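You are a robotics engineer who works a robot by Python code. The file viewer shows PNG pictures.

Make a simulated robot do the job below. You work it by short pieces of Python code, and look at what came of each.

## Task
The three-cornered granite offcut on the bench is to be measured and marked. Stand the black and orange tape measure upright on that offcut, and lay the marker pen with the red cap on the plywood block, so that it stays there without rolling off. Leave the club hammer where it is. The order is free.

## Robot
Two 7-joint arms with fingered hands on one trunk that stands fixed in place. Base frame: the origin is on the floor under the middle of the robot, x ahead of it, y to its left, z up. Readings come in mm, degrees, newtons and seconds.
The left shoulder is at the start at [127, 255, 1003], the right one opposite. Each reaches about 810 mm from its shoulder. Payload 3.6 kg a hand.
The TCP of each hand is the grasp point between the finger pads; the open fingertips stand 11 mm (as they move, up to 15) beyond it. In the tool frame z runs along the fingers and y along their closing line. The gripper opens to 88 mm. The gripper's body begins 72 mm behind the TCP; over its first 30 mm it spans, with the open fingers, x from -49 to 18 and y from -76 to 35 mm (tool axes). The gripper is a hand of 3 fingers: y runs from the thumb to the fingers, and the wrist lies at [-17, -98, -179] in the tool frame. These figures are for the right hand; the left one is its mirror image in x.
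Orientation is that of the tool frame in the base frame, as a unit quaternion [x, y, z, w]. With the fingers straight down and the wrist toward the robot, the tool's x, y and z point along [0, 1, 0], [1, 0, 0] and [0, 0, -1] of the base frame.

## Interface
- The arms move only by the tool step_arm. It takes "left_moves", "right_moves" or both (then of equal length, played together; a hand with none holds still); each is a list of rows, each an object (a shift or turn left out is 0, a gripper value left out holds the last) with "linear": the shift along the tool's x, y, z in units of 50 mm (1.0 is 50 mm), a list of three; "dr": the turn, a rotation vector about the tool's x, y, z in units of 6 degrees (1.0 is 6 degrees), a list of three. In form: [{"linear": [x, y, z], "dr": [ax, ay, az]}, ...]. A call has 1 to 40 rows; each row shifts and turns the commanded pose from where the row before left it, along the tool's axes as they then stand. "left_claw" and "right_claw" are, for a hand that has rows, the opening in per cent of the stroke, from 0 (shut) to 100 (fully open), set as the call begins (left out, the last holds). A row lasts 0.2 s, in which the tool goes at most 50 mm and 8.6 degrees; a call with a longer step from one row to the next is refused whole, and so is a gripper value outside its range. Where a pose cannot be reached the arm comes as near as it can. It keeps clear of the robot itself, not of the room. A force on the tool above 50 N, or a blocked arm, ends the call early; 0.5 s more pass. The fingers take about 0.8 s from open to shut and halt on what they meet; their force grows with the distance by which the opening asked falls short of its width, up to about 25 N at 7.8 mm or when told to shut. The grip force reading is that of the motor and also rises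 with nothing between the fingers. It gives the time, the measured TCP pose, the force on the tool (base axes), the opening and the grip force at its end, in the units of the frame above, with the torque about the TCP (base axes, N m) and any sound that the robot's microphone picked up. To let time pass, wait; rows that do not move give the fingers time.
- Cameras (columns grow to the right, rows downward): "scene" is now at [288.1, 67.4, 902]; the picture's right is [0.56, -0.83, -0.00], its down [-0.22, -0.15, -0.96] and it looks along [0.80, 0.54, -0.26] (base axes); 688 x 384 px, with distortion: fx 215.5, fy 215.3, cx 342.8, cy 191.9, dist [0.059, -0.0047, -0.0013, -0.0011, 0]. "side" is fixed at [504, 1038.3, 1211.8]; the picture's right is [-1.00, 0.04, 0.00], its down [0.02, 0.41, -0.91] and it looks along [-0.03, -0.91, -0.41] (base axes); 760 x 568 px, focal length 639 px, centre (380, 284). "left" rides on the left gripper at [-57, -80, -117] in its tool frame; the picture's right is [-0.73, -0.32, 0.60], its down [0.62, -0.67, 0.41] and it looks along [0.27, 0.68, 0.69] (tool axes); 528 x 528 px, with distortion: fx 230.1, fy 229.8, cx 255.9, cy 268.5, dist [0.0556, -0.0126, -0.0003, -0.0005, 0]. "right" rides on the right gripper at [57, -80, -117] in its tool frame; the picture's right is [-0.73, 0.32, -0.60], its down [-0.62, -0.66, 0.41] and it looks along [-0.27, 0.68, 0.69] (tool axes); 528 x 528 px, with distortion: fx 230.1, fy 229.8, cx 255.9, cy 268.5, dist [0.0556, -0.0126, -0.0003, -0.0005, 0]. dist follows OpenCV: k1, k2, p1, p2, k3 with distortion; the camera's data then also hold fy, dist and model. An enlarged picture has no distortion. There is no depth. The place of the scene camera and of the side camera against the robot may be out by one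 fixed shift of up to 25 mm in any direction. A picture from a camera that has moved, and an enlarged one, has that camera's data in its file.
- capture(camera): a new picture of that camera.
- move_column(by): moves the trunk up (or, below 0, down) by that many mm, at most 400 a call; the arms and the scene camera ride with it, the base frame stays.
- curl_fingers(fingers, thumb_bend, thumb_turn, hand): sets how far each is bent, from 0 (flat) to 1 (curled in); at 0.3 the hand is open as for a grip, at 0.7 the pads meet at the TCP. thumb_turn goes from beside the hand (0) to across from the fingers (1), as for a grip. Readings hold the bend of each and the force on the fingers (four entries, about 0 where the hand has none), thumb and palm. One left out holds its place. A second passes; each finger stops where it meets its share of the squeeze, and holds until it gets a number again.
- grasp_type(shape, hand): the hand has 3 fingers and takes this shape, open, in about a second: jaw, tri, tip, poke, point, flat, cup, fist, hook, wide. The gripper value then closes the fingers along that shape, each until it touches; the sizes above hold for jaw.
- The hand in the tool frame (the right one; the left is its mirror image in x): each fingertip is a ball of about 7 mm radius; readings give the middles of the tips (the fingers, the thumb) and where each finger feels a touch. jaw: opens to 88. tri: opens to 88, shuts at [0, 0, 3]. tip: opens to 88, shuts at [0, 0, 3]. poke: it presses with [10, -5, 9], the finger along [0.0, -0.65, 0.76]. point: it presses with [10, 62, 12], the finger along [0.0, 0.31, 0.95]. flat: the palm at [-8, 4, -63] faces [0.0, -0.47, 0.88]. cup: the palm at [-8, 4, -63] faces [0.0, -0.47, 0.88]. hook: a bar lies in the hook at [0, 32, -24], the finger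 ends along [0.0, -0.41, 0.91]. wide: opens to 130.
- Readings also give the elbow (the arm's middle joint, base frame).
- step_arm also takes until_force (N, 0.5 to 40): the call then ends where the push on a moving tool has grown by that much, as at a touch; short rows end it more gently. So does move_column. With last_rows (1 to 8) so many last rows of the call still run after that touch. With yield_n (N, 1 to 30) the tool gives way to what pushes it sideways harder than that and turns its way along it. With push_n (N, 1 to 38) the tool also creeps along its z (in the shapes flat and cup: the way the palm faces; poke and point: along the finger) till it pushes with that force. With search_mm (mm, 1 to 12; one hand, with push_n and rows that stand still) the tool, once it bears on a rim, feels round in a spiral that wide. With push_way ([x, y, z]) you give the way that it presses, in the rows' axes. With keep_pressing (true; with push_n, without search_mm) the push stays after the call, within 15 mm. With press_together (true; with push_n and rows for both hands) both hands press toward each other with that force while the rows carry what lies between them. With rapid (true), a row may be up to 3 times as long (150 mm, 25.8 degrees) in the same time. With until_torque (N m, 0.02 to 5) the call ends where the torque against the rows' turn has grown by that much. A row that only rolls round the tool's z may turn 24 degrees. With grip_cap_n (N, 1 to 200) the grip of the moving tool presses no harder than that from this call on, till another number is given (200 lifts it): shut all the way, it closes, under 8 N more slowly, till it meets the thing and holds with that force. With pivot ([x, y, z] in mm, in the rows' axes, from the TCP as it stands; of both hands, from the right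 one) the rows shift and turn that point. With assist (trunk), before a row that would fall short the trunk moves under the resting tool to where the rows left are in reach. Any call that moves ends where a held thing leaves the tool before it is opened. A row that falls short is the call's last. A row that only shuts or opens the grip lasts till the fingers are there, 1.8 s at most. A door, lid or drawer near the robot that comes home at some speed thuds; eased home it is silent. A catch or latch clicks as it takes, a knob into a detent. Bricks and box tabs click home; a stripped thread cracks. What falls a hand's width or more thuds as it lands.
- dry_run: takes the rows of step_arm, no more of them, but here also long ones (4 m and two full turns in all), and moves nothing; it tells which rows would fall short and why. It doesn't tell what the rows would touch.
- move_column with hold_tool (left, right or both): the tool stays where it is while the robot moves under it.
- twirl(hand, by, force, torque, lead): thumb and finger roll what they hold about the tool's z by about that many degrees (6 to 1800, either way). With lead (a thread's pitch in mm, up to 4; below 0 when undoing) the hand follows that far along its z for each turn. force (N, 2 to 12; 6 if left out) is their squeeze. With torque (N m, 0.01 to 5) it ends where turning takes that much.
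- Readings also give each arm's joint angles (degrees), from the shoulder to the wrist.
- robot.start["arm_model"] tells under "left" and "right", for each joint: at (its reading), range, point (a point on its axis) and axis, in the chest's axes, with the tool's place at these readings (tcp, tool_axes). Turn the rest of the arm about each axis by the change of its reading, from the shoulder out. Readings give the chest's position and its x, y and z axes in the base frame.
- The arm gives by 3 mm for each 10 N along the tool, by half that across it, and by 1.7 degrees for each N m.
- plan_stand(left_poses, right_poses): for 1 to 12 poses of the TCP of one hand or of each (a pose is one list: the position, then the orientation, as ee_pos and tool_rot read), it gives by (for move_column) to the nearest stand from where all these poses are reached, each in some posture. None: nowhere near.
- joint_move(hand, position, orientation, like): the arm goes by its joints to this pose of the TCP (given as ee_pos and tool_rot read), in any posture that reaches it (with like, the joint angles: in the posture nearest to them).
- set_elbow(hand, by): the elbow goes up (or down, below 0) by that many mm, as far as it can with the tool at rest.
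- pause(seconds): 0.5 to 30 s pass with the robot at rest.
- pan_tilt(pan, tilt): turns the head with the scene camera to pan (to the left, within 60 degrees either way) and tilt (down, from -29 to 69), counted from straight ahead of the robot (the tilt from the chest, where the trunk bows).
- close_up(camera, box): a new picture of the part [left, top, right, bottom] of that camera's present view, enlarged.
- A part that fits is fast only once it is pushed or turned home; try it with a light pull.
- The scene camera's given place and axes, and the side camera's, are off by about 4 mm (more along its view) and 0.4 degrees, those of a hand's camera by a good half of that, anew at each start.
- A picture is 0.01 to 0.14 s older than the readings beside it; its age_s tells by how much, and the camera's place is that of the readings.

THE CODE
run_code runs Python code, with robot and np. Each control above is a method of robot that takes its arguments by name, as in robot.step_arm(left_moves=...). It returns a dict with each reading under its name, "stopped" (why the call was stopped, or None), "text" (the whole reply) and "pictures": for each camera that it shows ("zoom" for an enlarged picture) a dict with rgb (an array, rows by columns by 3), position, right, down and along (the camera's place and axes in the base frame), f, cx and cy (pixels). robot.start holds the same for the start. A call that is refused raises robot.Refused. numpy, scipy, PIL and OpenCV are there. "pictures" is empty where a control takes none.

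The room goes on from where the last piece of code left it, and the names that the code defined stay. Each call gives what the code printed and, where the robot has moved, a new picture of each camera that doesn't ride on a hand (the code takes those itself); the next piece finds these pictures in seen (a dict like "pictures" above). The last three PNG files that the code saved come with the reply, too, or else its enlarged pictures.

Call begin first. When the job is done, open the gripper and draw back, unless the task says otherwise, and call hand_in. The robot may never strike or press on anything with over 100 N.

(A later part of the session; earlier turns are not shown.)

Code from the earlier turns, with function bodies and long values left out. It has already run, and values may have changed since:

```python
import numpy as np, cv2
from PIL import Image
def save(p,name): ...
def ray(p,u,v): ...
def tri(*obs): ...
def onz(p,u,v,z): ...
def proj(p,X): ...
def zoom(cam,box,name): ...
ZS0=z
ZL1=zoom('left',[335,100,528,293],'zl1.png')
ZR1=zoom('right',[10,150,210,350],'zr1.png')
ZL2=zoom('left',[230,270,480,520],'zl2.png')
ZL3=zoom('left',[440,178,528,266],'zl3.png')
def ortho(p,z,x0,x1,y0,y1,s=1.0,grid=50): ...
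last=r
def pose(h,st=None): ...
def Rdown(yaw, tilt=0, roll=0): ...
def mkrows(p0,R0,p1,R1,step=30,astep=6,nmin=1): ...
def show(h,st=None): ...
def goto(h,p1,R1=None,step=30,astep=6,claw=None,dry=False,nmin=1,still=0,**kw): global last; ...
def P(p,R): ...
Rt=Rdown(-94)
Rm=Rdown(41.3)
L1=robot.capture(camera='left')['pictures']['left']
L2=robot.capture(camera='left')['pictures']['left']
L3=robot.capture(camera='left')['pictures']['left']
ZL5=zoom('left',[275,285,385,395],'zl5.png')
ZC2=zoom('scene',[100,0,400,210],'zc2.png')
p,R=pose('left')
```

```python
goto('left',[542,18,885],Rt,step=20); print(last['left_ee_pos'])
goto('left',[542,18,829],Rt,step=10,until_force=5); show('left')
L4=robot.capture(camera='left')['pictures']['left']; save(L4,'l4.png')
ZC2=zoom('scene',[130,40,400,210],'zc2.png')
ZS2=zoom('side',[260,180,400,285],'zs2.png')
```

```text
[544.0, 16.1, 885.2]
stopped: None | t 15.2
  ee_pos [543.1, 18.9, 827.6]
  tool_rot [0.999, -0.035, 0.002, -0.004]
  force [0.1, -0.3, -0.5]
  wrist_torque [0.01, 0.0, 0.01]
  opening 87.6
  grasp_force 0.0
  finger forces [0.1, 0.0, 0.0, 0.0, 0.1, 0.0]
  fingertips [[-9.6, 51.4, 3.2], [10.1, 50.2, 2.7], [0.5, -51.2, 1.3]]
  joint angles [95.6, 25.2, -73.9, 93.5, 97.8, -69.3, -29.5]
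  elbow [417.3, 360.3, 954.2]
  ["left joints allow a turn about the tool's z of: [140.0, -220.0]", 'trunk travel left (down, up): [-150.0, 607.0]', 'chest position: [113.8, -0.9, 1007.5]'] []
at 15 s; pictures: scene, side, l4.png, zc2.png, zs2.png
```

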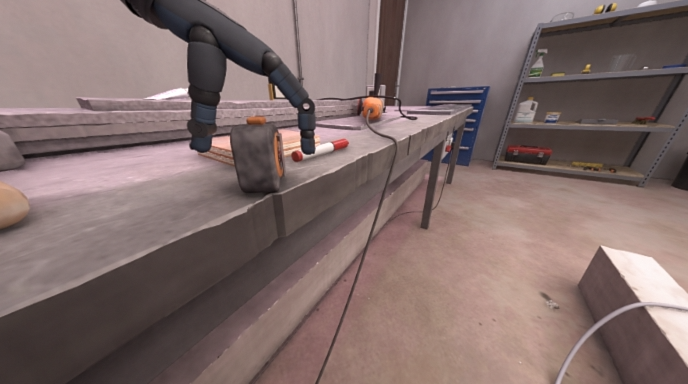

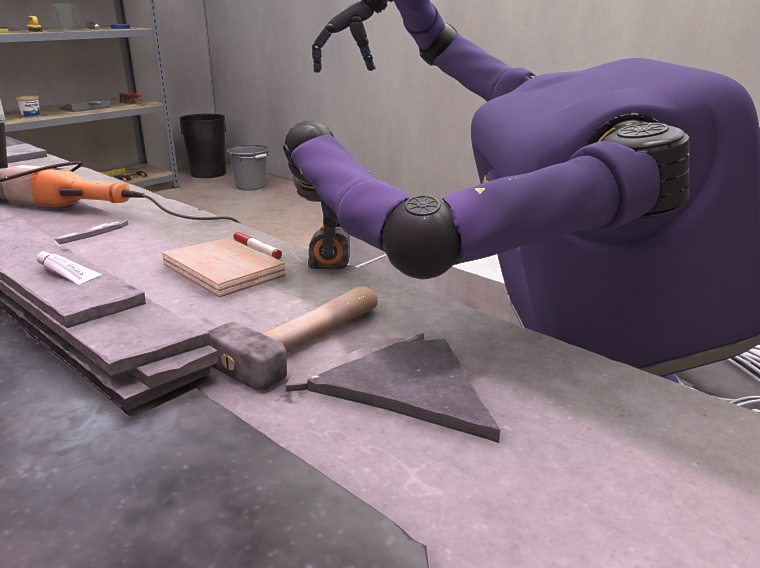

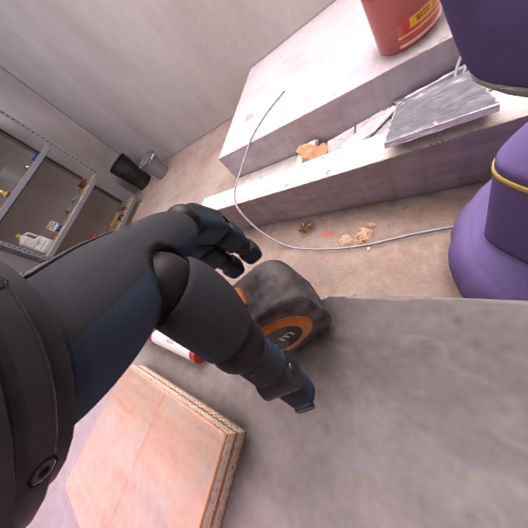

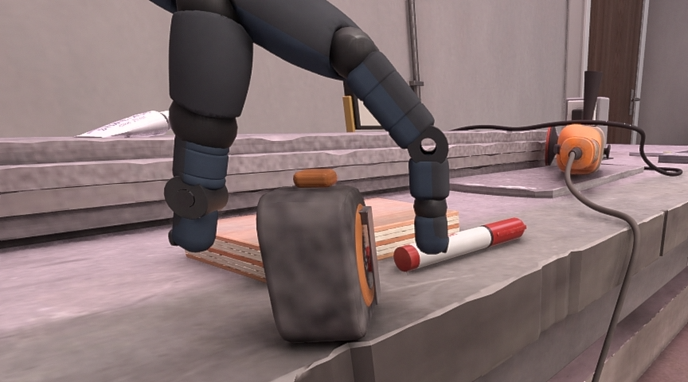

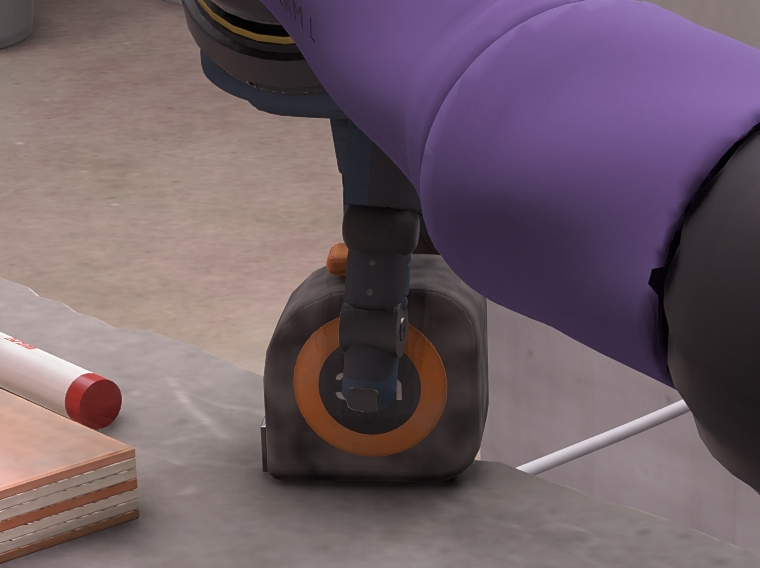

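```python
still=[{'linear':[0,0,0]}]
last=robot.step_arm(left_moves=[{'linear':[0,0.02,0]}]+still*2,left_claw=62); print(last['left_opening'],last['left_finger forces'])
last=robot.step_arm(left_moves=still*5,left_claw=0,grip_cap_n=15); show('left')
print(last['text'])
ZC2=zoom('scene',[130,40,400,210],'zc2.png')
ZS2=zoom('side',[260,180,400,285],'zs2.png')
```

```text
50.8 [0.1, 0.0, 0.1, 0.1, 0.0, 0.0]
stopped: None | t 18.3
  ee_pos [540.8, 18.5, 827.5]
  tool_rot [0.999, -0.035, 0.002, -0.004]
  force [0.2, 0.1, -1.0]
  wrist_torque [0.03, 0.01, 0.04]
  opening 34.2
  grasp_force 15.5
  finger forces [0.2, 13.6, 0.0, 0.0, 13.6, 0.0]
  fingertips [[-9.9, 23.5, 2.9], [10.7, 24.1, 3.2], [-2.5, -25.0, 1.9]]
  joint angles [95.6, 25.0, -73.9, 93.6, 97.7, -69.3, -29.3]
  elbow [416.5, 361.2, 957.1]
  ["left joints allow a turn about the tool's z of: [140.0, -220.0]", 'trunk travel left (down, up): [-150.0, 607.0]', 'chest position: [113.9, -1.0, 1007.5]'] ['left_touch: [-, [8.4, 20.1, 2.9], [-1.6, -19.8, 2.6]]']
clock: 18.3
left_ee_pos: [540.8, 18.5, 827.5]
left_tool_rot: [0.999, -0.035, 0.002, -0.004]
left_force: [0.2, 0.1, -1.0]
left_mean force: [-0.07, -0.41, 0.25]
left_wrist_torque: [0.03, 0.01, 0.04]
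left_opening: 34.2
left_grasp_force: 15.5
left_shape: jaw
left_bend: [0.55, 0.54, 1.0]
left_finger forces: [0.2, 13.6, 0.0, 0.0, 13.6, 0.0]
left_fingertips: [[-9.9, 23.5, 2.9], [10.7, 24.1, 3.2], [-2.5, -25.0, 1.9]]
left_touch: [-, [8.4, 20.1, 2.9], [-1.6, -19.8, 2.6]]
left_joint angles: [95.6, 25.0, -73.9, 93.6, 97.7, -69.3, -29.3]
left_elbow: [416.5, 361.2, 957.1]
right_ee_pos: [518.3, -260.6, 1083.0]
right_tool_rot: [0.707, 0.707, -0.001, -0.001]
right_force: [1.0, 0.0, -0.5]
right_mean force: [-0.02, 0.18, -0.16]
right_wrist_torque: [0.01, -0.01, -0.01]
right_opening: 87.7
right_grasp_force: 0.2
right_shape: jaw
right_bend: [0.3, 0.3, 0.97]
right_finger forces: [0.1, 0.0, 0.0, 0.0, 0.0, 0.0]
right_fingertips: [[10.1, 51.2, 2.8], [-10.1, 50.8, 2.9], [-0.4, -50.5, 1.2]]
right_joint angles: [135.6, 54.7, -73.4, 110.9, 89.3, -101.1, 55.4]
right_elbow: [303.3, -489.1, 1107.6]
left joints allow a turn about the tool's z of: [140.0, -220.0]
trunk travel left (down, up): [-150.0, 607.0]
chest position: [113.9, -1.0, 1007.5]
chest axes: [[0.9583, 0.0002, -0.2856], [0.0, 1.0, 0.0006], [0.2856, -0.0006, 0.9583]]
head pan, tilt: [-12.1, 22.9]
at 18 s; pictures: scene, side, zc2.png, zs2.png
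```

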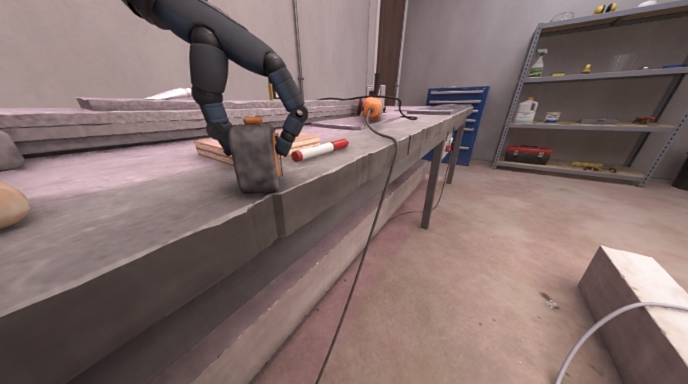

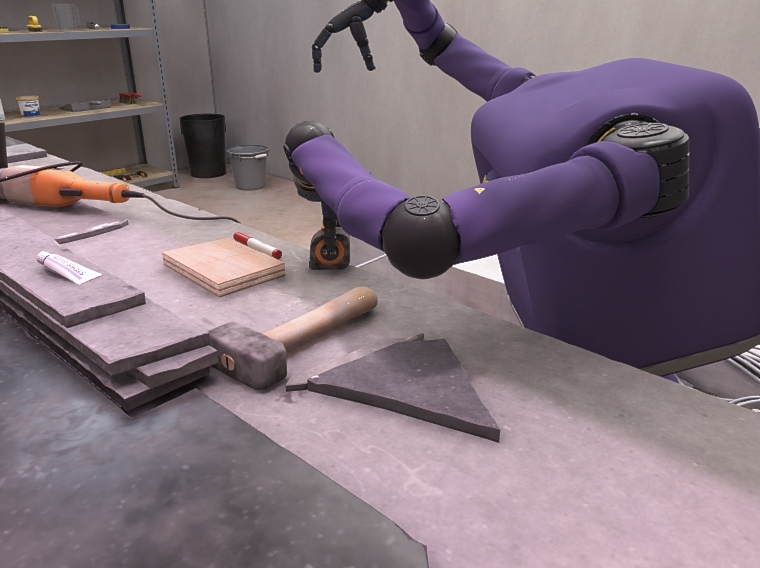

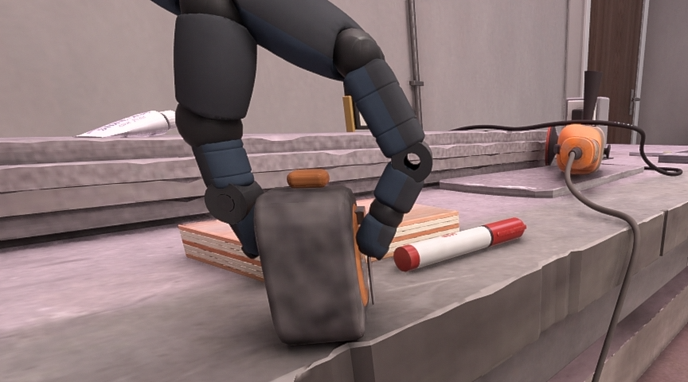

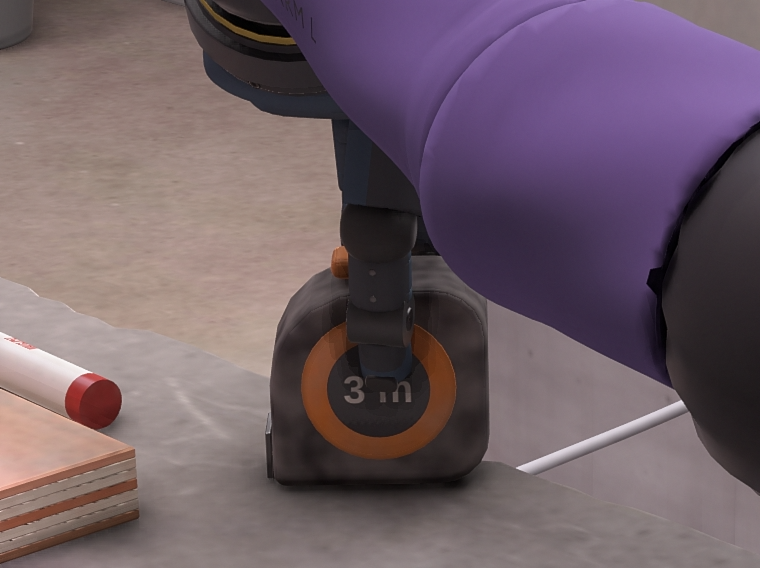

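```python
pg,Rg=pose('left')
goto('left',pg+[0,0,25],Rg,step=6,still=3); show('left'); print(last.get('left_mean force'))
L5=robot.capture(camera='left')['pictures']['left']; save(L5,'l5.png')
ZC2=zoom('scene',[130,30,400,200],'zc2.png')
ZS2=zoom('side',[260,180,400,285],'zs2.png')
```

```text
stopped: None | t 19.9
  ee_pos [541.2, 18.1, 853.7]
  tool_rot [0.999, -0.035, 0.002, -0.004]
  force [-0.6, -0.4, -3.0]
  wrist_torque [0.03, 0.01, 0.03]
  opening 33.4
  grasp_force 14.1
  finger forces [0.2, 13.8, 0.0, 0.0, 14.0, 0.0]
  fingertips [[-9.9, 23.5, 2.9], [10.7, 24.1, 3.2], [-2.5, -25.0, 1.9]]
  joint angles [97.9, 24.5, -72.2, 93.1, 99.3, -71.7, -28.3]
  elbow [418.4, 355.5, 968.5]
  ["left joints allow a turn about the tool's z of: [130.0, -220.0]", 'trunk travel left (down, up): [-150.0, 607.0]', 'chest position: [114.0, -1.0, 1007.5]'] ['left_touch: [-, [8.9, 20.2, 3.4], [-1.0, -20.2, 2.1]]']
[0.28, -0.26, -2.37]
at 20 s; pictures: scene, side, l5.png, zc2.png, zs2.png
```

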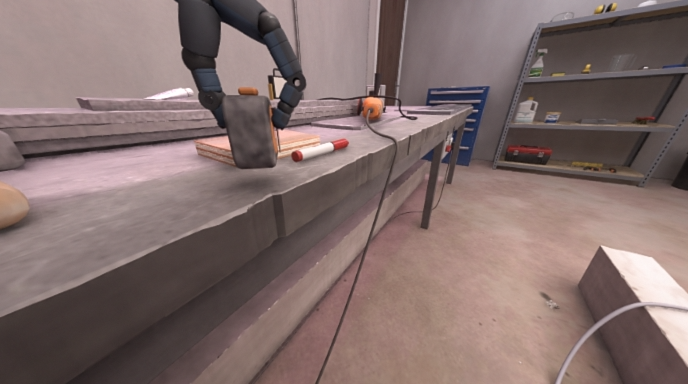

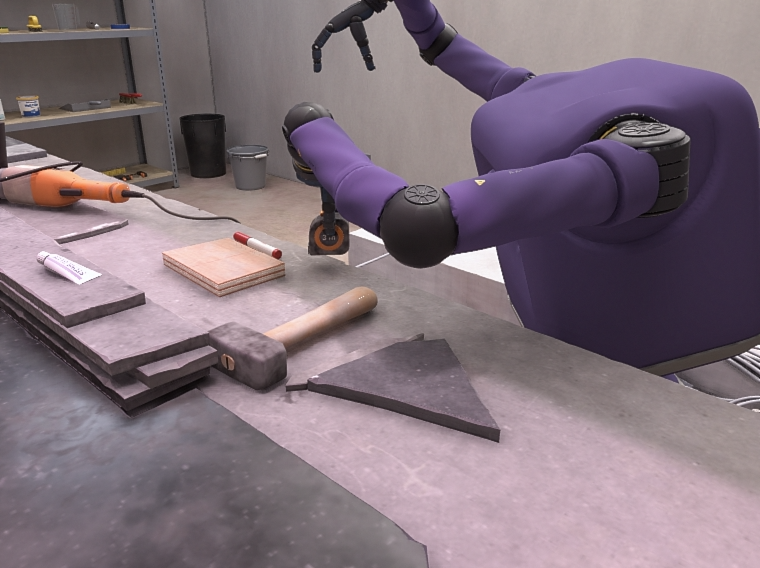

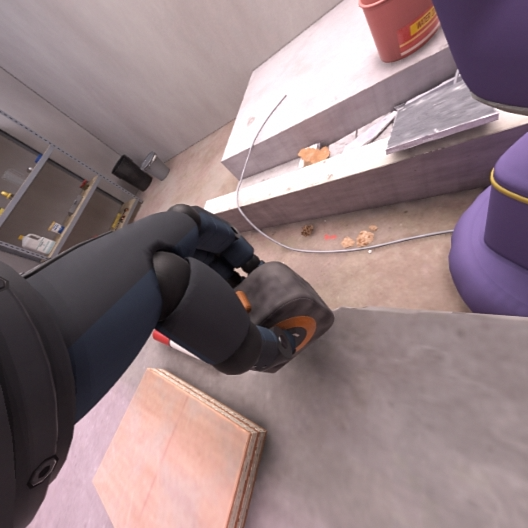

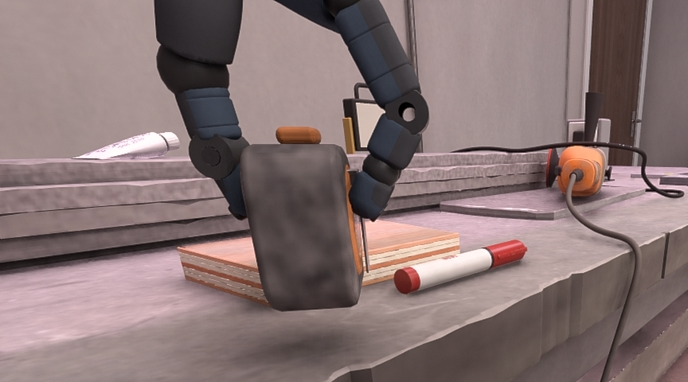

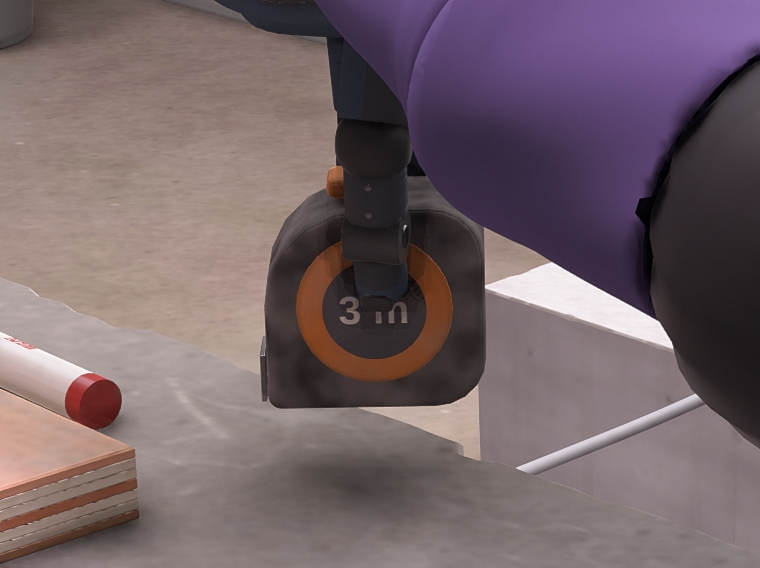

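```python
goto('left',[541,25,925],Rg,step=12); print(last['left_ee_pos'],last['stopped'])
print(goto('left',[434,392,925],Rg,dry=True))
goto('left',[434,392,925],Rg,step=16,still=3); show('left'); print(last.get('left_mean force'))
L6=robot.capture(camera='left')['pictures']['left']; save(L6,'l6.png')
print(goto('left',[434,392,835],Rg,dry=True))
r=robot.pan_tilt(pan=58,tilt=22); last=r
```

```text
[540.7, 25.3, 923.4] None
every row is in reach
left fingertips at the last pose, as now bent (base frame): [[421.0, 369.0, 921.0], [441.0, 367.0, 921.0], [435.0, 418.0, 923.0]]
stopped: None | t 27.8
  ee_pos [433.9, 390.4, 926.4]
  tool_rot [0.999, -0.035, 0.003, -0.001]
  force [-0.3, -0.2, -2.7]
  wrist_torque [-0.03, 0.0, 0.03]
  opening 33.3
  grasp_force 15.3
  finger forces [0.0, 14.2, 0.0, 0.0, 14.1, 0.1]
  fingertips [[-9.9, 23.5, 2.9], [10.7, 24.1, 3.2], [0.8, -25.8, 2.0]]
  joint angles [91.7, 82.8, -53.9, 105.2, 128.5, -96.1, -63.2]
  elbow [193.6, 561.7, 1001.9]
  ["left joints allow a turn about the tool's z of: [120.0, -140.0]", 'trunk travel left (down, up): [-150.0, 607.0]', 'chest position: [113.1, 0.7, 1006.0]'] ['left_touch: [-, [8.4, 20.1, 3.0], [1.0, -19.7, 2.3]]']
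[0.12, -0.04, -2.47]
every row is in reach
left fingertips at the last pose, as now bent (base frame): [[422.0, 369.0, 831.0], [442.0, 368.0, 831.0], [436.0, 419.0, 832.0]]
at 29 s; pictures: scene, side, l6.png
```

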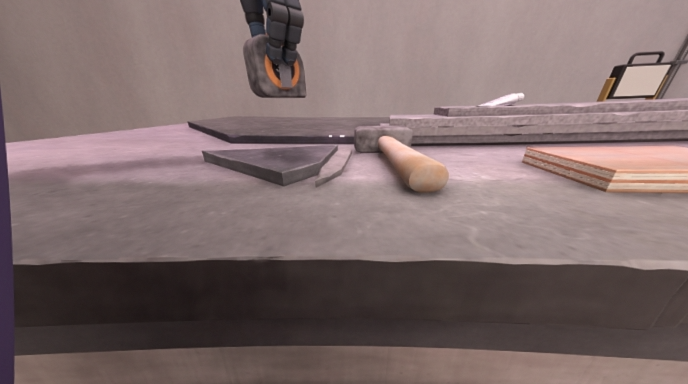

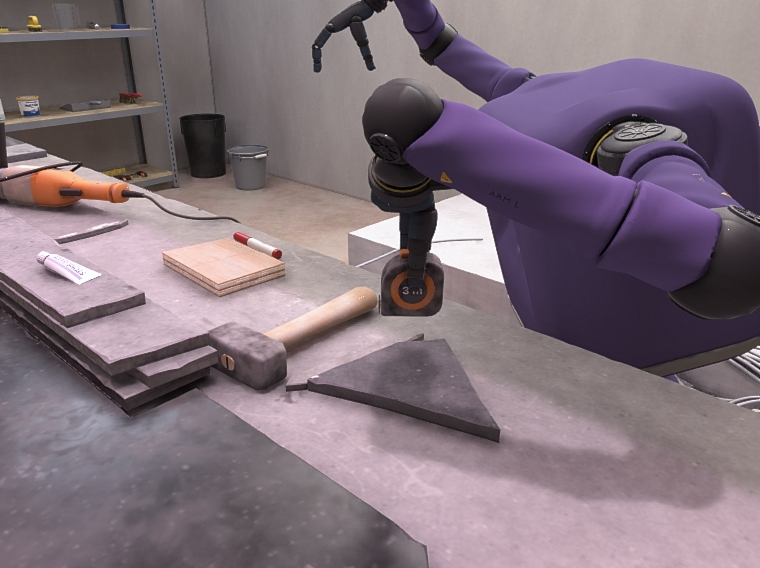

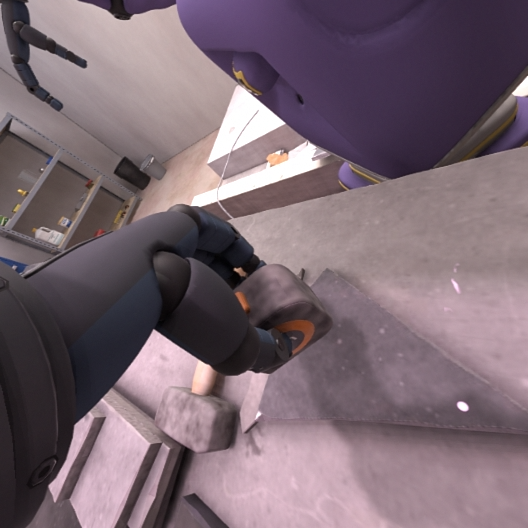

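```python
print(tri((L1,360,281),(L6,327,269),(ZL2,322,358)))
print([onz(L6,*uv,805) for uv in [(327,269),(257,419),(527,432),(527,420)]])
goto('left',[434,392,863],Rg,step=8,until_force=4,still=3); show('left'); print(last.get('left_mean force'))
ZC3=zoom('scene',[190,70,370,190],'zc3.png')
ZS3=zoom('side',[290,270,520,450],'zs3.png')
```

```text
(array([386.7, 312.2, 794.4]), [4.3, 1.7, 6.0])
[array([384.9, 319.2, 805. ]), array([545.3, 403. , 805. ]), array([366.3, 496. , 805. ]), array([361.1, 491.8, 805. ])]
stopped: None | t 32.8
  ee_pos [433.0, 392.0, 862.9]
  tool_rot [0.999, -0.035, 0.003, -0.001]
  force [-0.2, 0.0, -2.2]
  wrist_torque [0.01, 0.01, -0.01]
  opening 33.1
  grasp_force 14.6
  finger forces [0.1, 13.1, 0.0, 0.1, 13.1, 0.1]
  fingertips [[-9.9, 23.5, 2.9], [10.7, 24.1, 3.2], [-0.9, -24.5, 3.6]]
  joint angles [83.6, 86.0, -57.9, 107.8, 126.0, -87.0, -70.6]
  elbow [179.5, 564.3, 996.4]
  ["left joints allow a turn about the tool's z of: [120.0, -110.0]", 'trunk travel left (down, up): [-150.0, 607.0]', 'chest position: [113.0, 0.8, 1006.1]'] ['left_touch: [-, [9.1, 20.5, 3.1], [-2.0, -20.4, 2.1]]']
[0.09, 0.2, -2.36]
at 33 s; pictures: scene, side, zc3.png, zs3.png
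```

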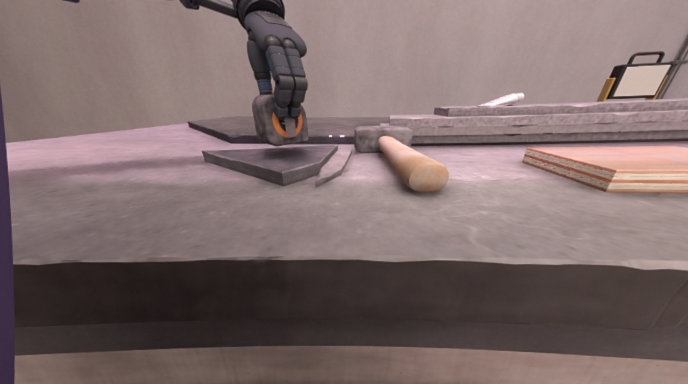

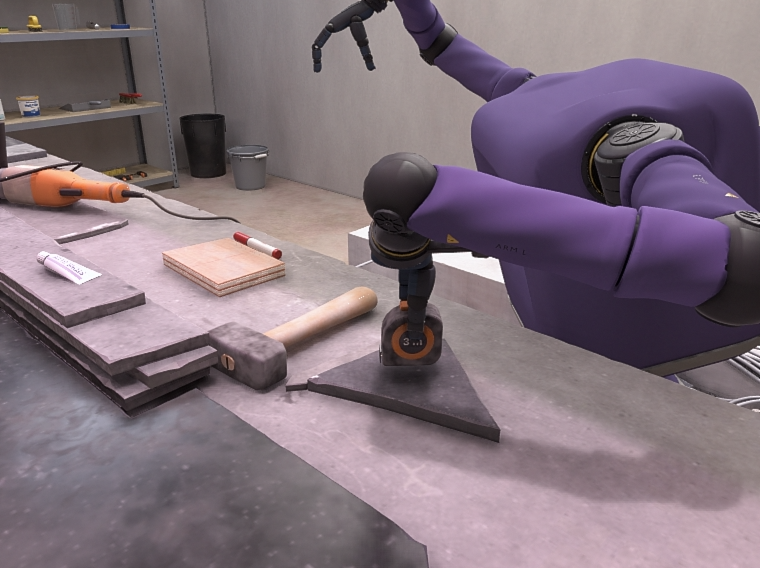

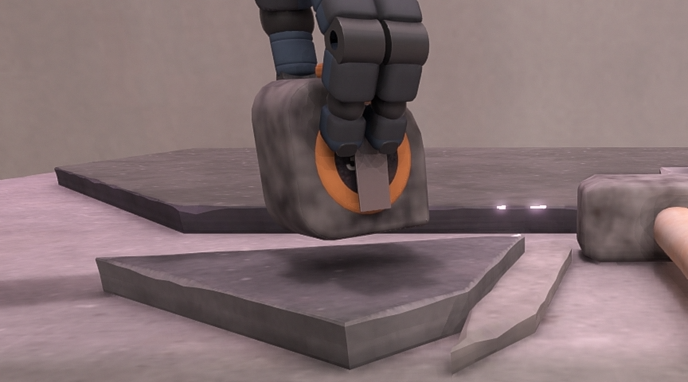

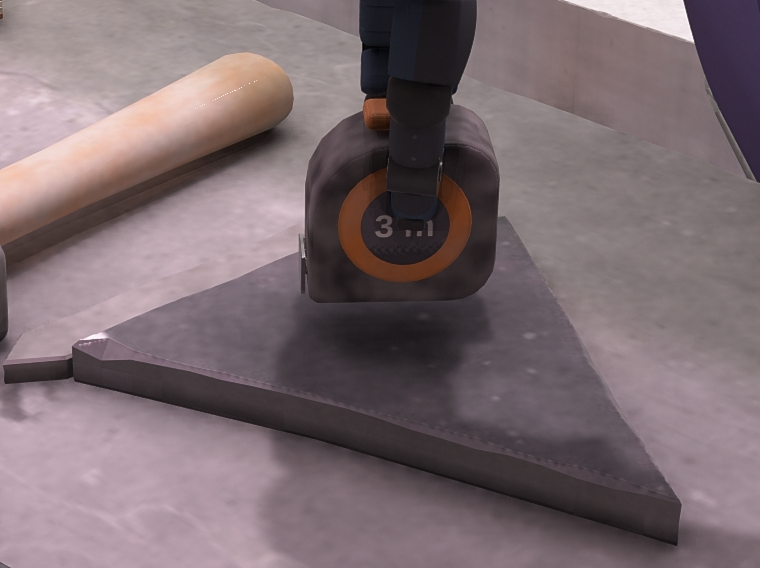

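```python
goto('left',[433,392,848],Rg,step=4,until_force=3); print(last['left_ee_pos'],last['stopped'])
if not last['stopped']:
    goto('left',[433,392,832],Rg,step=1,until_force=2.5); print(last['left_ee_pos'],last['stopped'])
last=robot.pause(seconds=0.6); show('left'); print(last.get('left_mean force'))
ZC3=zoom('scene',[190,70,370,190],'zc3.png')
ZS3=zoom('side',[290,270,520,450],'zs3.png')
```

```text
[432.9, 393.6, 849.3] None
[435.1, 392.6, 846.0] stopped in row 4 (left hand): the force on the tool changed by as much as was asked; the commanded pose now lies on the row's line, as far along as the tool got
stopped: None | t 36.1
  ee_pos [435.1, 392.5, 846.0]
  tool_rot [0.999, -0.035, 0.001, -0.007]
  force [0.0, 0.5, -0.6]
  wrist_torque [0.0, 0.01, 0.02]
  opening 32.9
  grasp_force 14.8
  finger forces [0.1, 14.1, 0.0, 0.0, 14.2, 0.0]
  fingertips [[-9.9, 23.5, 2.9], [10.7, 24.1, 3.2], [0.1, -25.3, 1.4]]
  joint angles [81.7, 86.0, -58.9, 108.2, 124.6, -85.0, -71.8]
  elbow [177.5, 562.8, 994.4]
  ['trunk travel left (down, up): [-149.0, 609.0]', 'chest position: [112.9, 0.7, 1006.1]'] ['left_touch: [-, [9.8, 20.5, 3.0], [0.5, -19.1, 2.0]]']
[-0.16, 0.07, -1.15]
at 36 s; pictures: scene, side, zc3.png, zs3.png
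```

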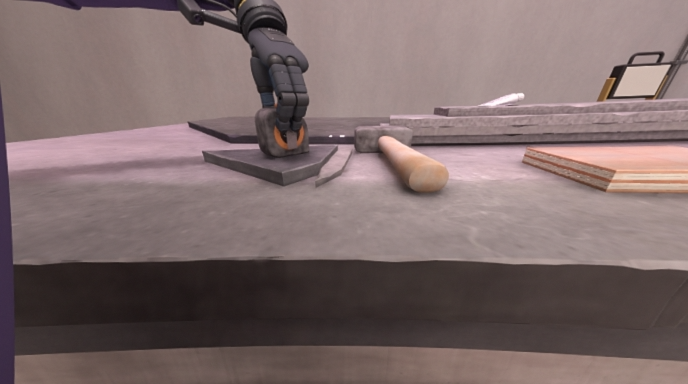

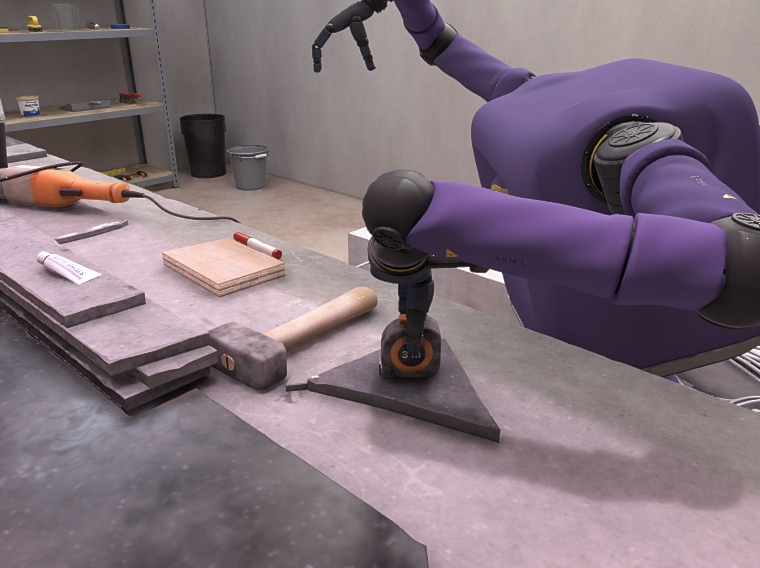

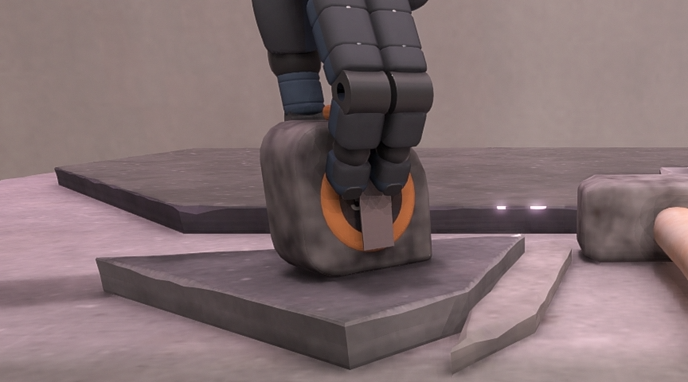

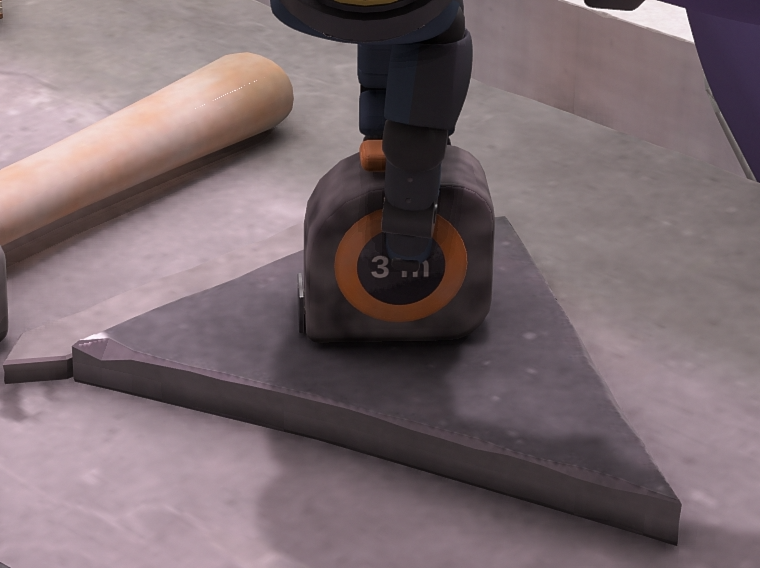

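```python
last=robot.step_arm(left_moves=[{'linear':[0,0,0.01]}]*2+still*3); print(last['left_ee_pos'],last.get('left_mean force'))
last=robot.step_arm(left_moves=still*3,left_claw=46); print(last['left_opening'],last['left_finger forces'],last['stopped'])
last=robot.step_arm(left_moves=still*4,left_claw=90); show('left')
ZC3=zoom('scene',[190,70,370,190],'zc3.png')
ZS3=zoom('side',[290,270,520,450],'zs3.png')
```

```text
[434.9, 392.9, 845.8] [0.81, -0.03, -0.18]
39.5 [0.0, 0.1, 0.0, 0.0, 0.0, 0.0] None
stopped: None | t 39.7
  ee_pos [433.5, 391.6, 844.9]
  tool_rot [0.999, -0.035, 0.001, -0.007]
  force [-0.8, 0.7, 0.8]
  wrist_torque [0.0, 0.02, -0.04]
  opening 78.7
  grasp_force 0.1
  finger forces [0.0, 0.0, 0.1, 0.0, 0.0, 0.0]
  fingertips [[-10.4, 47.0, 4.2], [10.8, 47.1, 3.7], [0.4, -48.1, 2.4]]
  joint angles [81.6, 86.0, -58.9, 108.2, 124.5, -84.9, -71.9]
  elbow [176.6, 566.6, 997.4]
  ["left joints allow a turn about the tool's z of: [130.0, -110.0]", 'trunk travel left (down, up): [-149.0, 609.0]', 'chest position: [112.9, 0.7, 1006.1]'] []
at 40 s; pictures: scene, side, zc3.png, zs3.png
```

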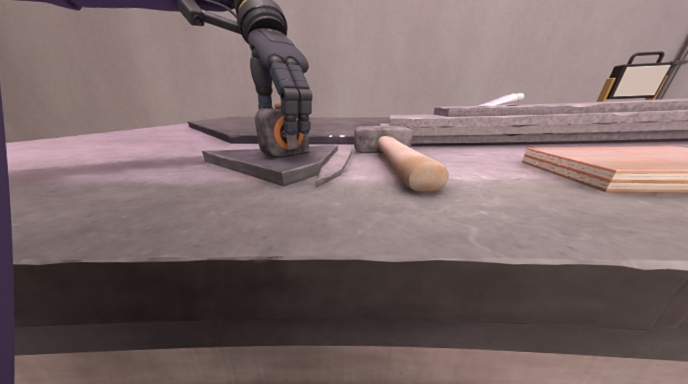

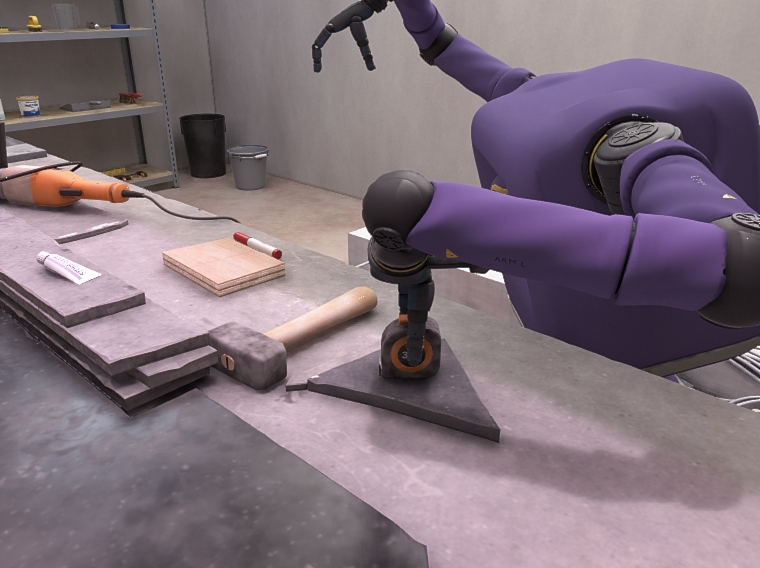

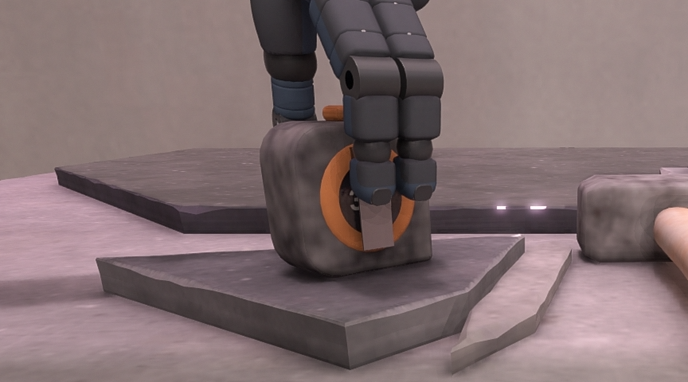

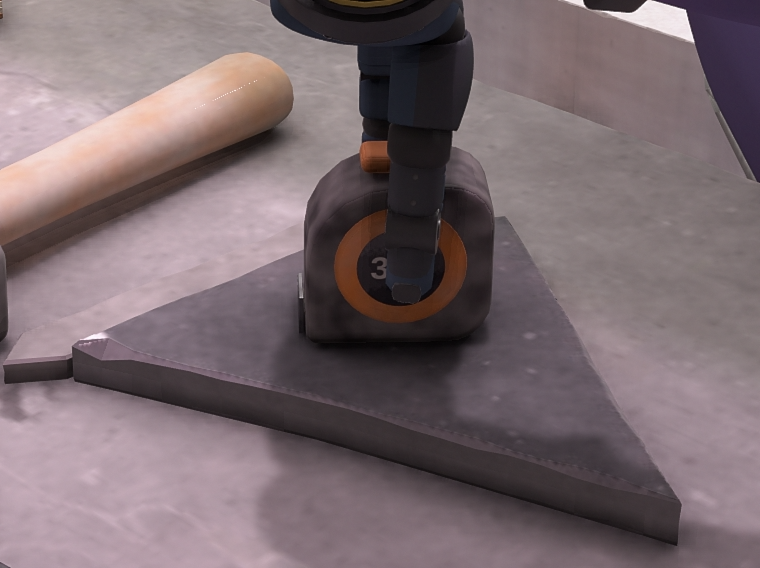

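```python
goto('left',[434,392,930],Rg,step=12)
goto('left',[440,380,1040],Rg,step=25); show('left')
last=robot.pan_tilt(pan=-12,tilt=22)
for tgt in [[680,-65,803],[680,-65,880],[720,34,825],[720,34,870],[705,20,825],[705,20,860]]:
    for tl in [0,10,-10]:
        R_=Rdown(41.3,tl)
        print(tgt,tl,R_.apply([0,0,1]).round(2),robot.plan_stand(right_poses=[P(tgt,R_)])['text'])
```

```text
stopped: None | t 43.3
  ee_pos [440.4, 379.9, 1039.5]
  tool_rot [0.999, -0.035, 0.003, -0.005]
  force [0.3, 0.9, -0.5]
  wrist_torque [0.02, 0.03, 0.01]
  opening 78.7
  grasp_force 0.1
  finger forces [0.1, 0.0, 0.1, 0.0, 0.0, 0.0]
  fingertips [[-10.4, 47.0, 4.2], [10.8, 47.1, 3.7], [0.4, -48.1, 2.4]]
  joint angles [107.5, 69.2, -47.1, 93.4, 130.3, -113.1, -47.4]
  elbow [253.9, 538.0, 1020.3]
  ["left joints allow a turn about the tool's z of: [20.0, -120.0]", 'trunk travel left (down, up): [-149.0, 609.0]', 'chest position: [114.6, -0.5, 1004.1]'] []
[680, -65, 803] 0 [ 0.  0. -1.] by: -100.0
[680, -65, 803] 10 [-0.13 -0.11 -0.98] by: -100.0
[680, -65, 803] -10 [ 0.13  0.11 -0.98] by: 0.0
[680, -65, 880] 0 [ 0.  0. -1.] by: -100.0
[680, -65, 880] 10 [-0.13 -0.11 -0.98] by: -100.0
[680, -65, 880] -10 [ 0.13  0.11 -0.98] by: 0.0
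[720, 34, 825] 0 [ 0.  0. -1.] by: -100.0
[720, 34, 825] 10 [-0.13 -0.11 -0.98] by: -100.0
[720, 34, 825] -10 [ 0.13  0.11 -0.98] by: -100.0
[720, 34, 870] 0 [ 0.  0. -1.] by: -100.0
[720, 34, 870] 10 [-0.13 -0.11 -0.98] by: None
[720, 34, 870] -10 [ 0.13  0.11 -0.98] by: -100.0
[705, 20, 825] 0 [ 0.  0. -1.] by: -100.0
[705, 20, 825] 10 [-0.13 -0.11 -0.98] by: -100.0
[705, 20, 825] -10 [ 0.13  0.11 -0.98] by: -100.0
[705, 20, 860] 0 [ 0.  0. -1.] by: -100.0
[705, 20, 860] 10 [-0.13 -0.11 -0.98] by: -100.0
[705, 20, 860] -10 [ 0.13  0.11 -0.98] by: -100.0
at 45 s; pictures: scene, side
```

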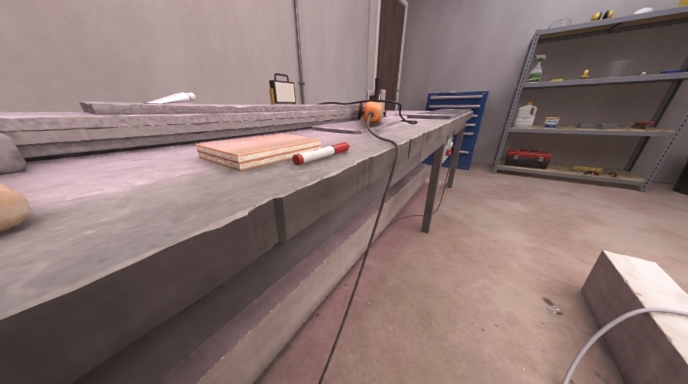

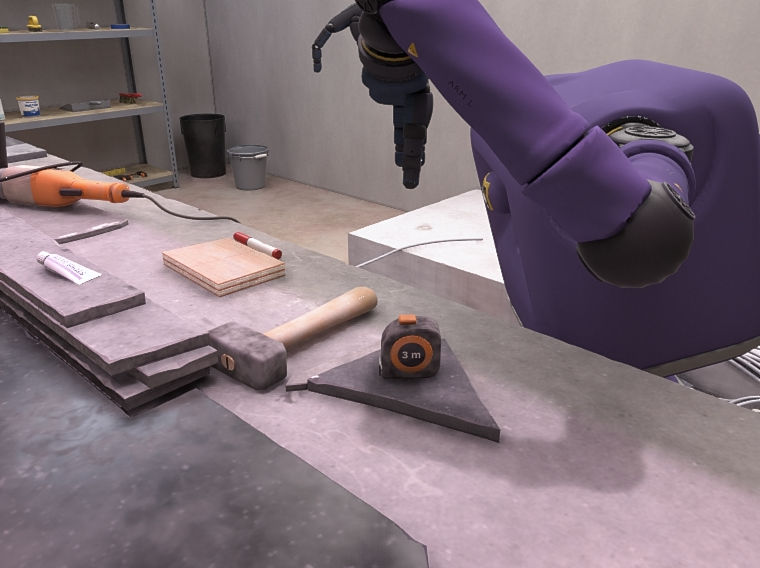

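```python
def drypath(h,wps):
    p0,R0=pose(h); rows=[]
    for p1,R1,n in wps:
        rr=mkrows(p0,R0,p1,R1,1000,90,n); rows+=rr; p0=np.array(p1,float);R0=R1
    return robot.dry_run(**{h+'_moves':rows})['text']
for tl in [0,-5,-10]:
  for tgt in [[720,34],[708,22]]:
    R_=Rdown(41.3,tl)
    print(tl,tgt,drypath('right',[([680,-65,900],R_,6),([680,-65,804],R_,3),([680,-65,850],R_,2),(tgt+[850],R_,4),(tgt+[826],R_,2),(tgt+[880],R_,2)]))
```

```text
0 [720, 34] every row is in reach
right fingertips at the last pose, as now bent (base frame): [[753.0, 74.0, 876.0], [766.0, 59.0, 876.0], [683.0, -1.0, 878.0]]
0 [708, 22] every row is in reach
right fingertips at the last pose, as now bent (base frame): [[741.0, 62.0, 876.0], [754.0, 47.0, 876.0], [671.0, -13.0, 878.0]]
-5 [720, 34] every row is in reach
right fingertips at the last pose, as now bent (base frame): [[753.0, 74.0, 880.0], [766.0, 59.0, 880.0], [683.0, 0.0, 873.0]]
-5 [708, 22] every row is in reach
right fingertips at the last pose, as now bent (base frame): [[741.0, 62.0, 880.0], [754.0, 47.0, 880.0], [671.0, -13.0, 874.0]]
-10 [720, 34] every row is in reach
right fingertips at the last pose, as now bent (base frame): [[752.0, 74.0, 885.0], [765.0, 59.0, 885.0], [683.0, 0.0, 870.0]]
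-10 [708, 22] every row is in reach
right fingertips at the last pose, as now bent (base frame): [[740.0, 62.0, 885.0], [753.0, 47.0, 885.0], [671.0, -12.0, 869.0]]
at 45 s; pictures: scene, side
```

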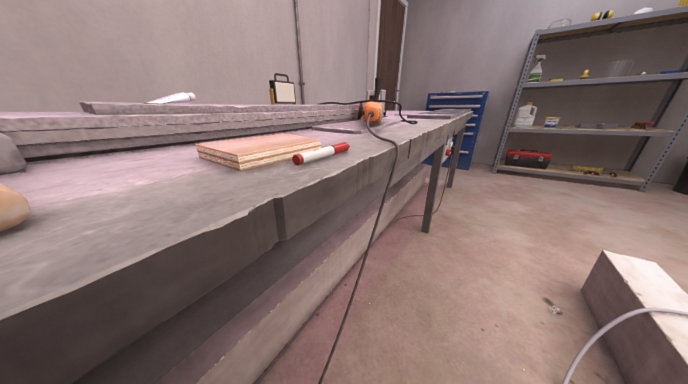

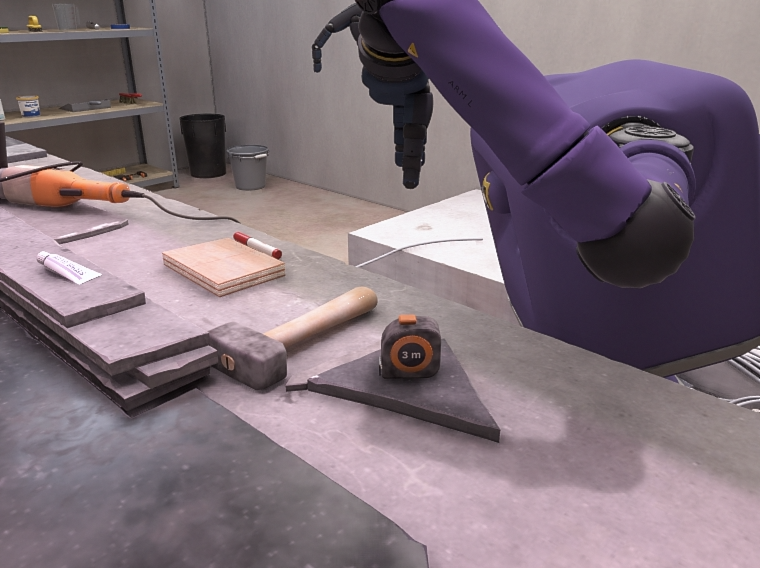

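```python
goto('right',[620,-130,950],Rm,step=25,claw=45); print(last['right_ee_pos'],last['stopped'])
R1=robot.capture(camera='right')['pictures']['right']; save(R1,'r1.png')
goto('right',[678,-66,880],Rm,step=20); show('right')
R2=robot.capture(camera='right')['pictures']['right']; save(R2,'r2.png')
Image.fromarray(np.hstack([ortho(R1,801,600,760,-150,10,3,20),ortho(R2,801,600,760,-150,10,3,20)])).save('o1.png')
```

```text
[621.9, -130.7, 949.0] None
stopped: None | t 49.6
  ee_pos [679.5, -65.4, 880.8]
  tool_rot [0.415, 0.91, -0.001, 0.0]
  force [0.5, -1.2, 0.3]
  wrist_torque [0.03, 0.0, 0.0]
  opening 39.1
  grasp_force 0.0
  finger forces [0.0, 0.0, 0.1, 0.1, 0.0, 0.1]
  fingertips [[9.5, 26.8, 2.8], [-9.9, 27.1, 3.2], [1.2, -28.2, 2.4]]
  joint angles [108.4, 24.7, -81.5, 79.4, 80.6, -63.4, 15.3]
  elbow [423.8, -357.1, 1014.5]
  ["right joints allow a turn about the tool's z of: [120.0, -60.0]", 'trunk travel left (down, up): [-149.0, 609.0]', 'chest position: [113.3, 0.0, 1004.9]'] []
at 50 s; pictures: scene, side, r1.png, r2.png, o1.png
```

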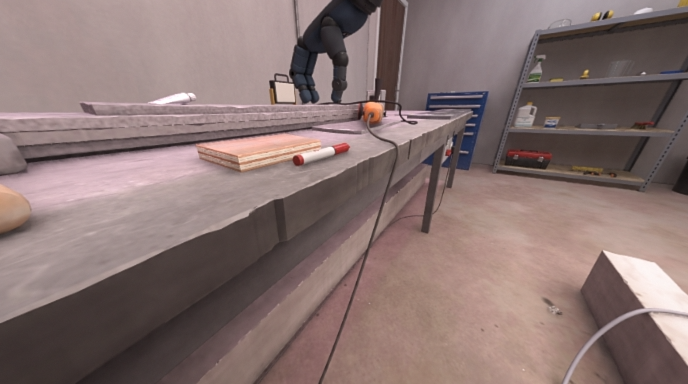

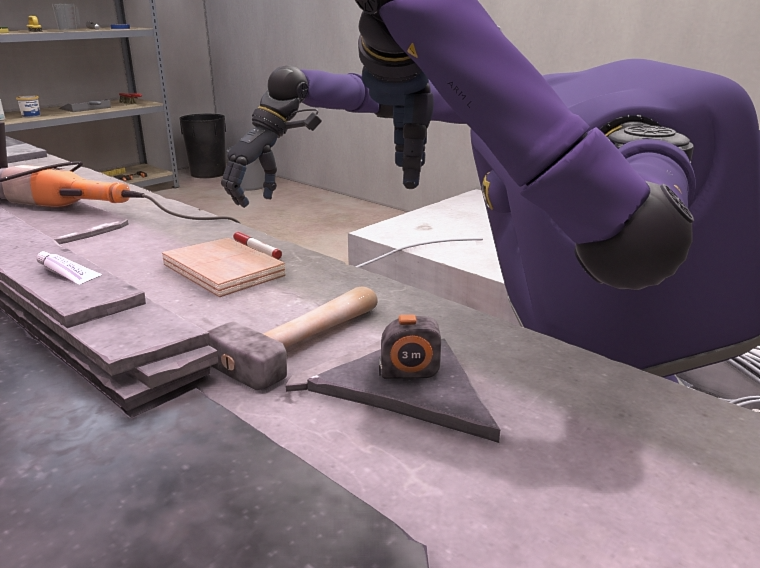

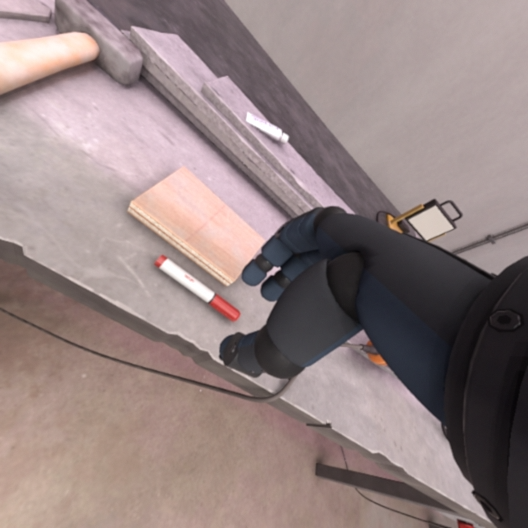

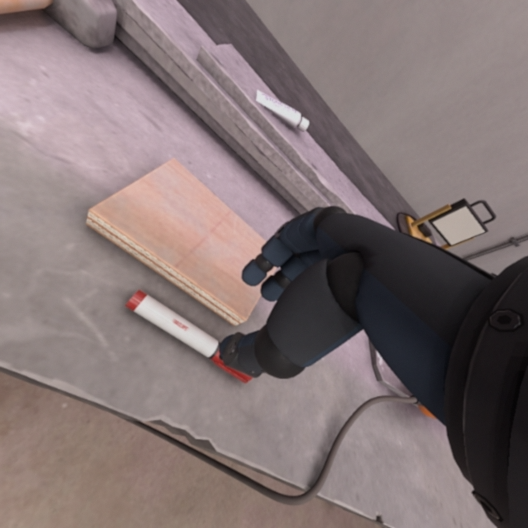

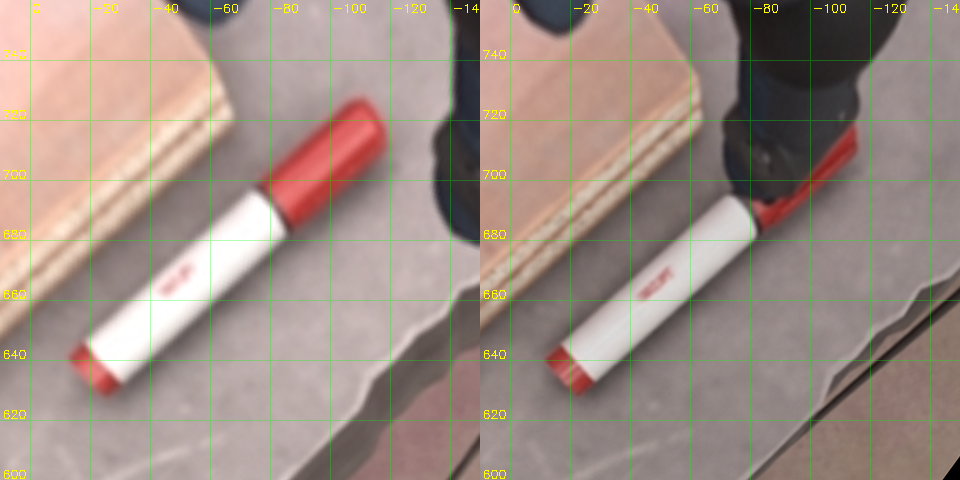

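```python
Rm=Rdown(41.8)
nrm=np.array([np.cos(np.radians(41.8)),np.sin(np.radians(41.8)),0]); axm=np.array([nrm[1],-nrm[0],0])
mc=np.array([677,-65.5,0.])
goto('right',mc-2*nrm+[0,0,835],Rm,step=10,claw=35,until_force=4); show('right')
R3=robot.capture(camera='right')['pictures']['right']
ZR3=zoom('right',[90,190,320,420],'zr3.png')
ZC4=zoom('scene',[260,90,380,175],'zc4.png')
ZS4=zoom('side',[190,180,320,278],'zs4.png')
```

```text
stopped: None | t 51.9
  ee_pos [673.9, -67.6, 833.8]
  tool_rot [0.408, 0.913, 0.002, -0.001]
  force [-0.1, 0.2, 0.1]
  wrist_torque [0.04, 0.02, 0.01]
  opening 32.1
  grasp_force 0.0
  finger forces [0.0, 0.0, 0.1, 0.0, 0.0, 0.0]
  fingertips [[9.7, 23.2, 3.3], [-10.0, 23.2, 2.3], [-0.3, -24.3, 2.8]]
  joint angles [103.4, 26.2, -82.6, 82.1, 77.0, -59.4, 15.8]
  elbow [420.4, -367.2, 987.4]
  ["right joints allow a turn about the tool's z of: [130.0, -60.0]", 'trunk travel left (down, up): [-149.0, 609.0]', 'chest position: [113.4, 0.0, 1004.9]'] []
at 52 s; pictures: scene, side, zr3.png, zc4.png, zs4.png
```

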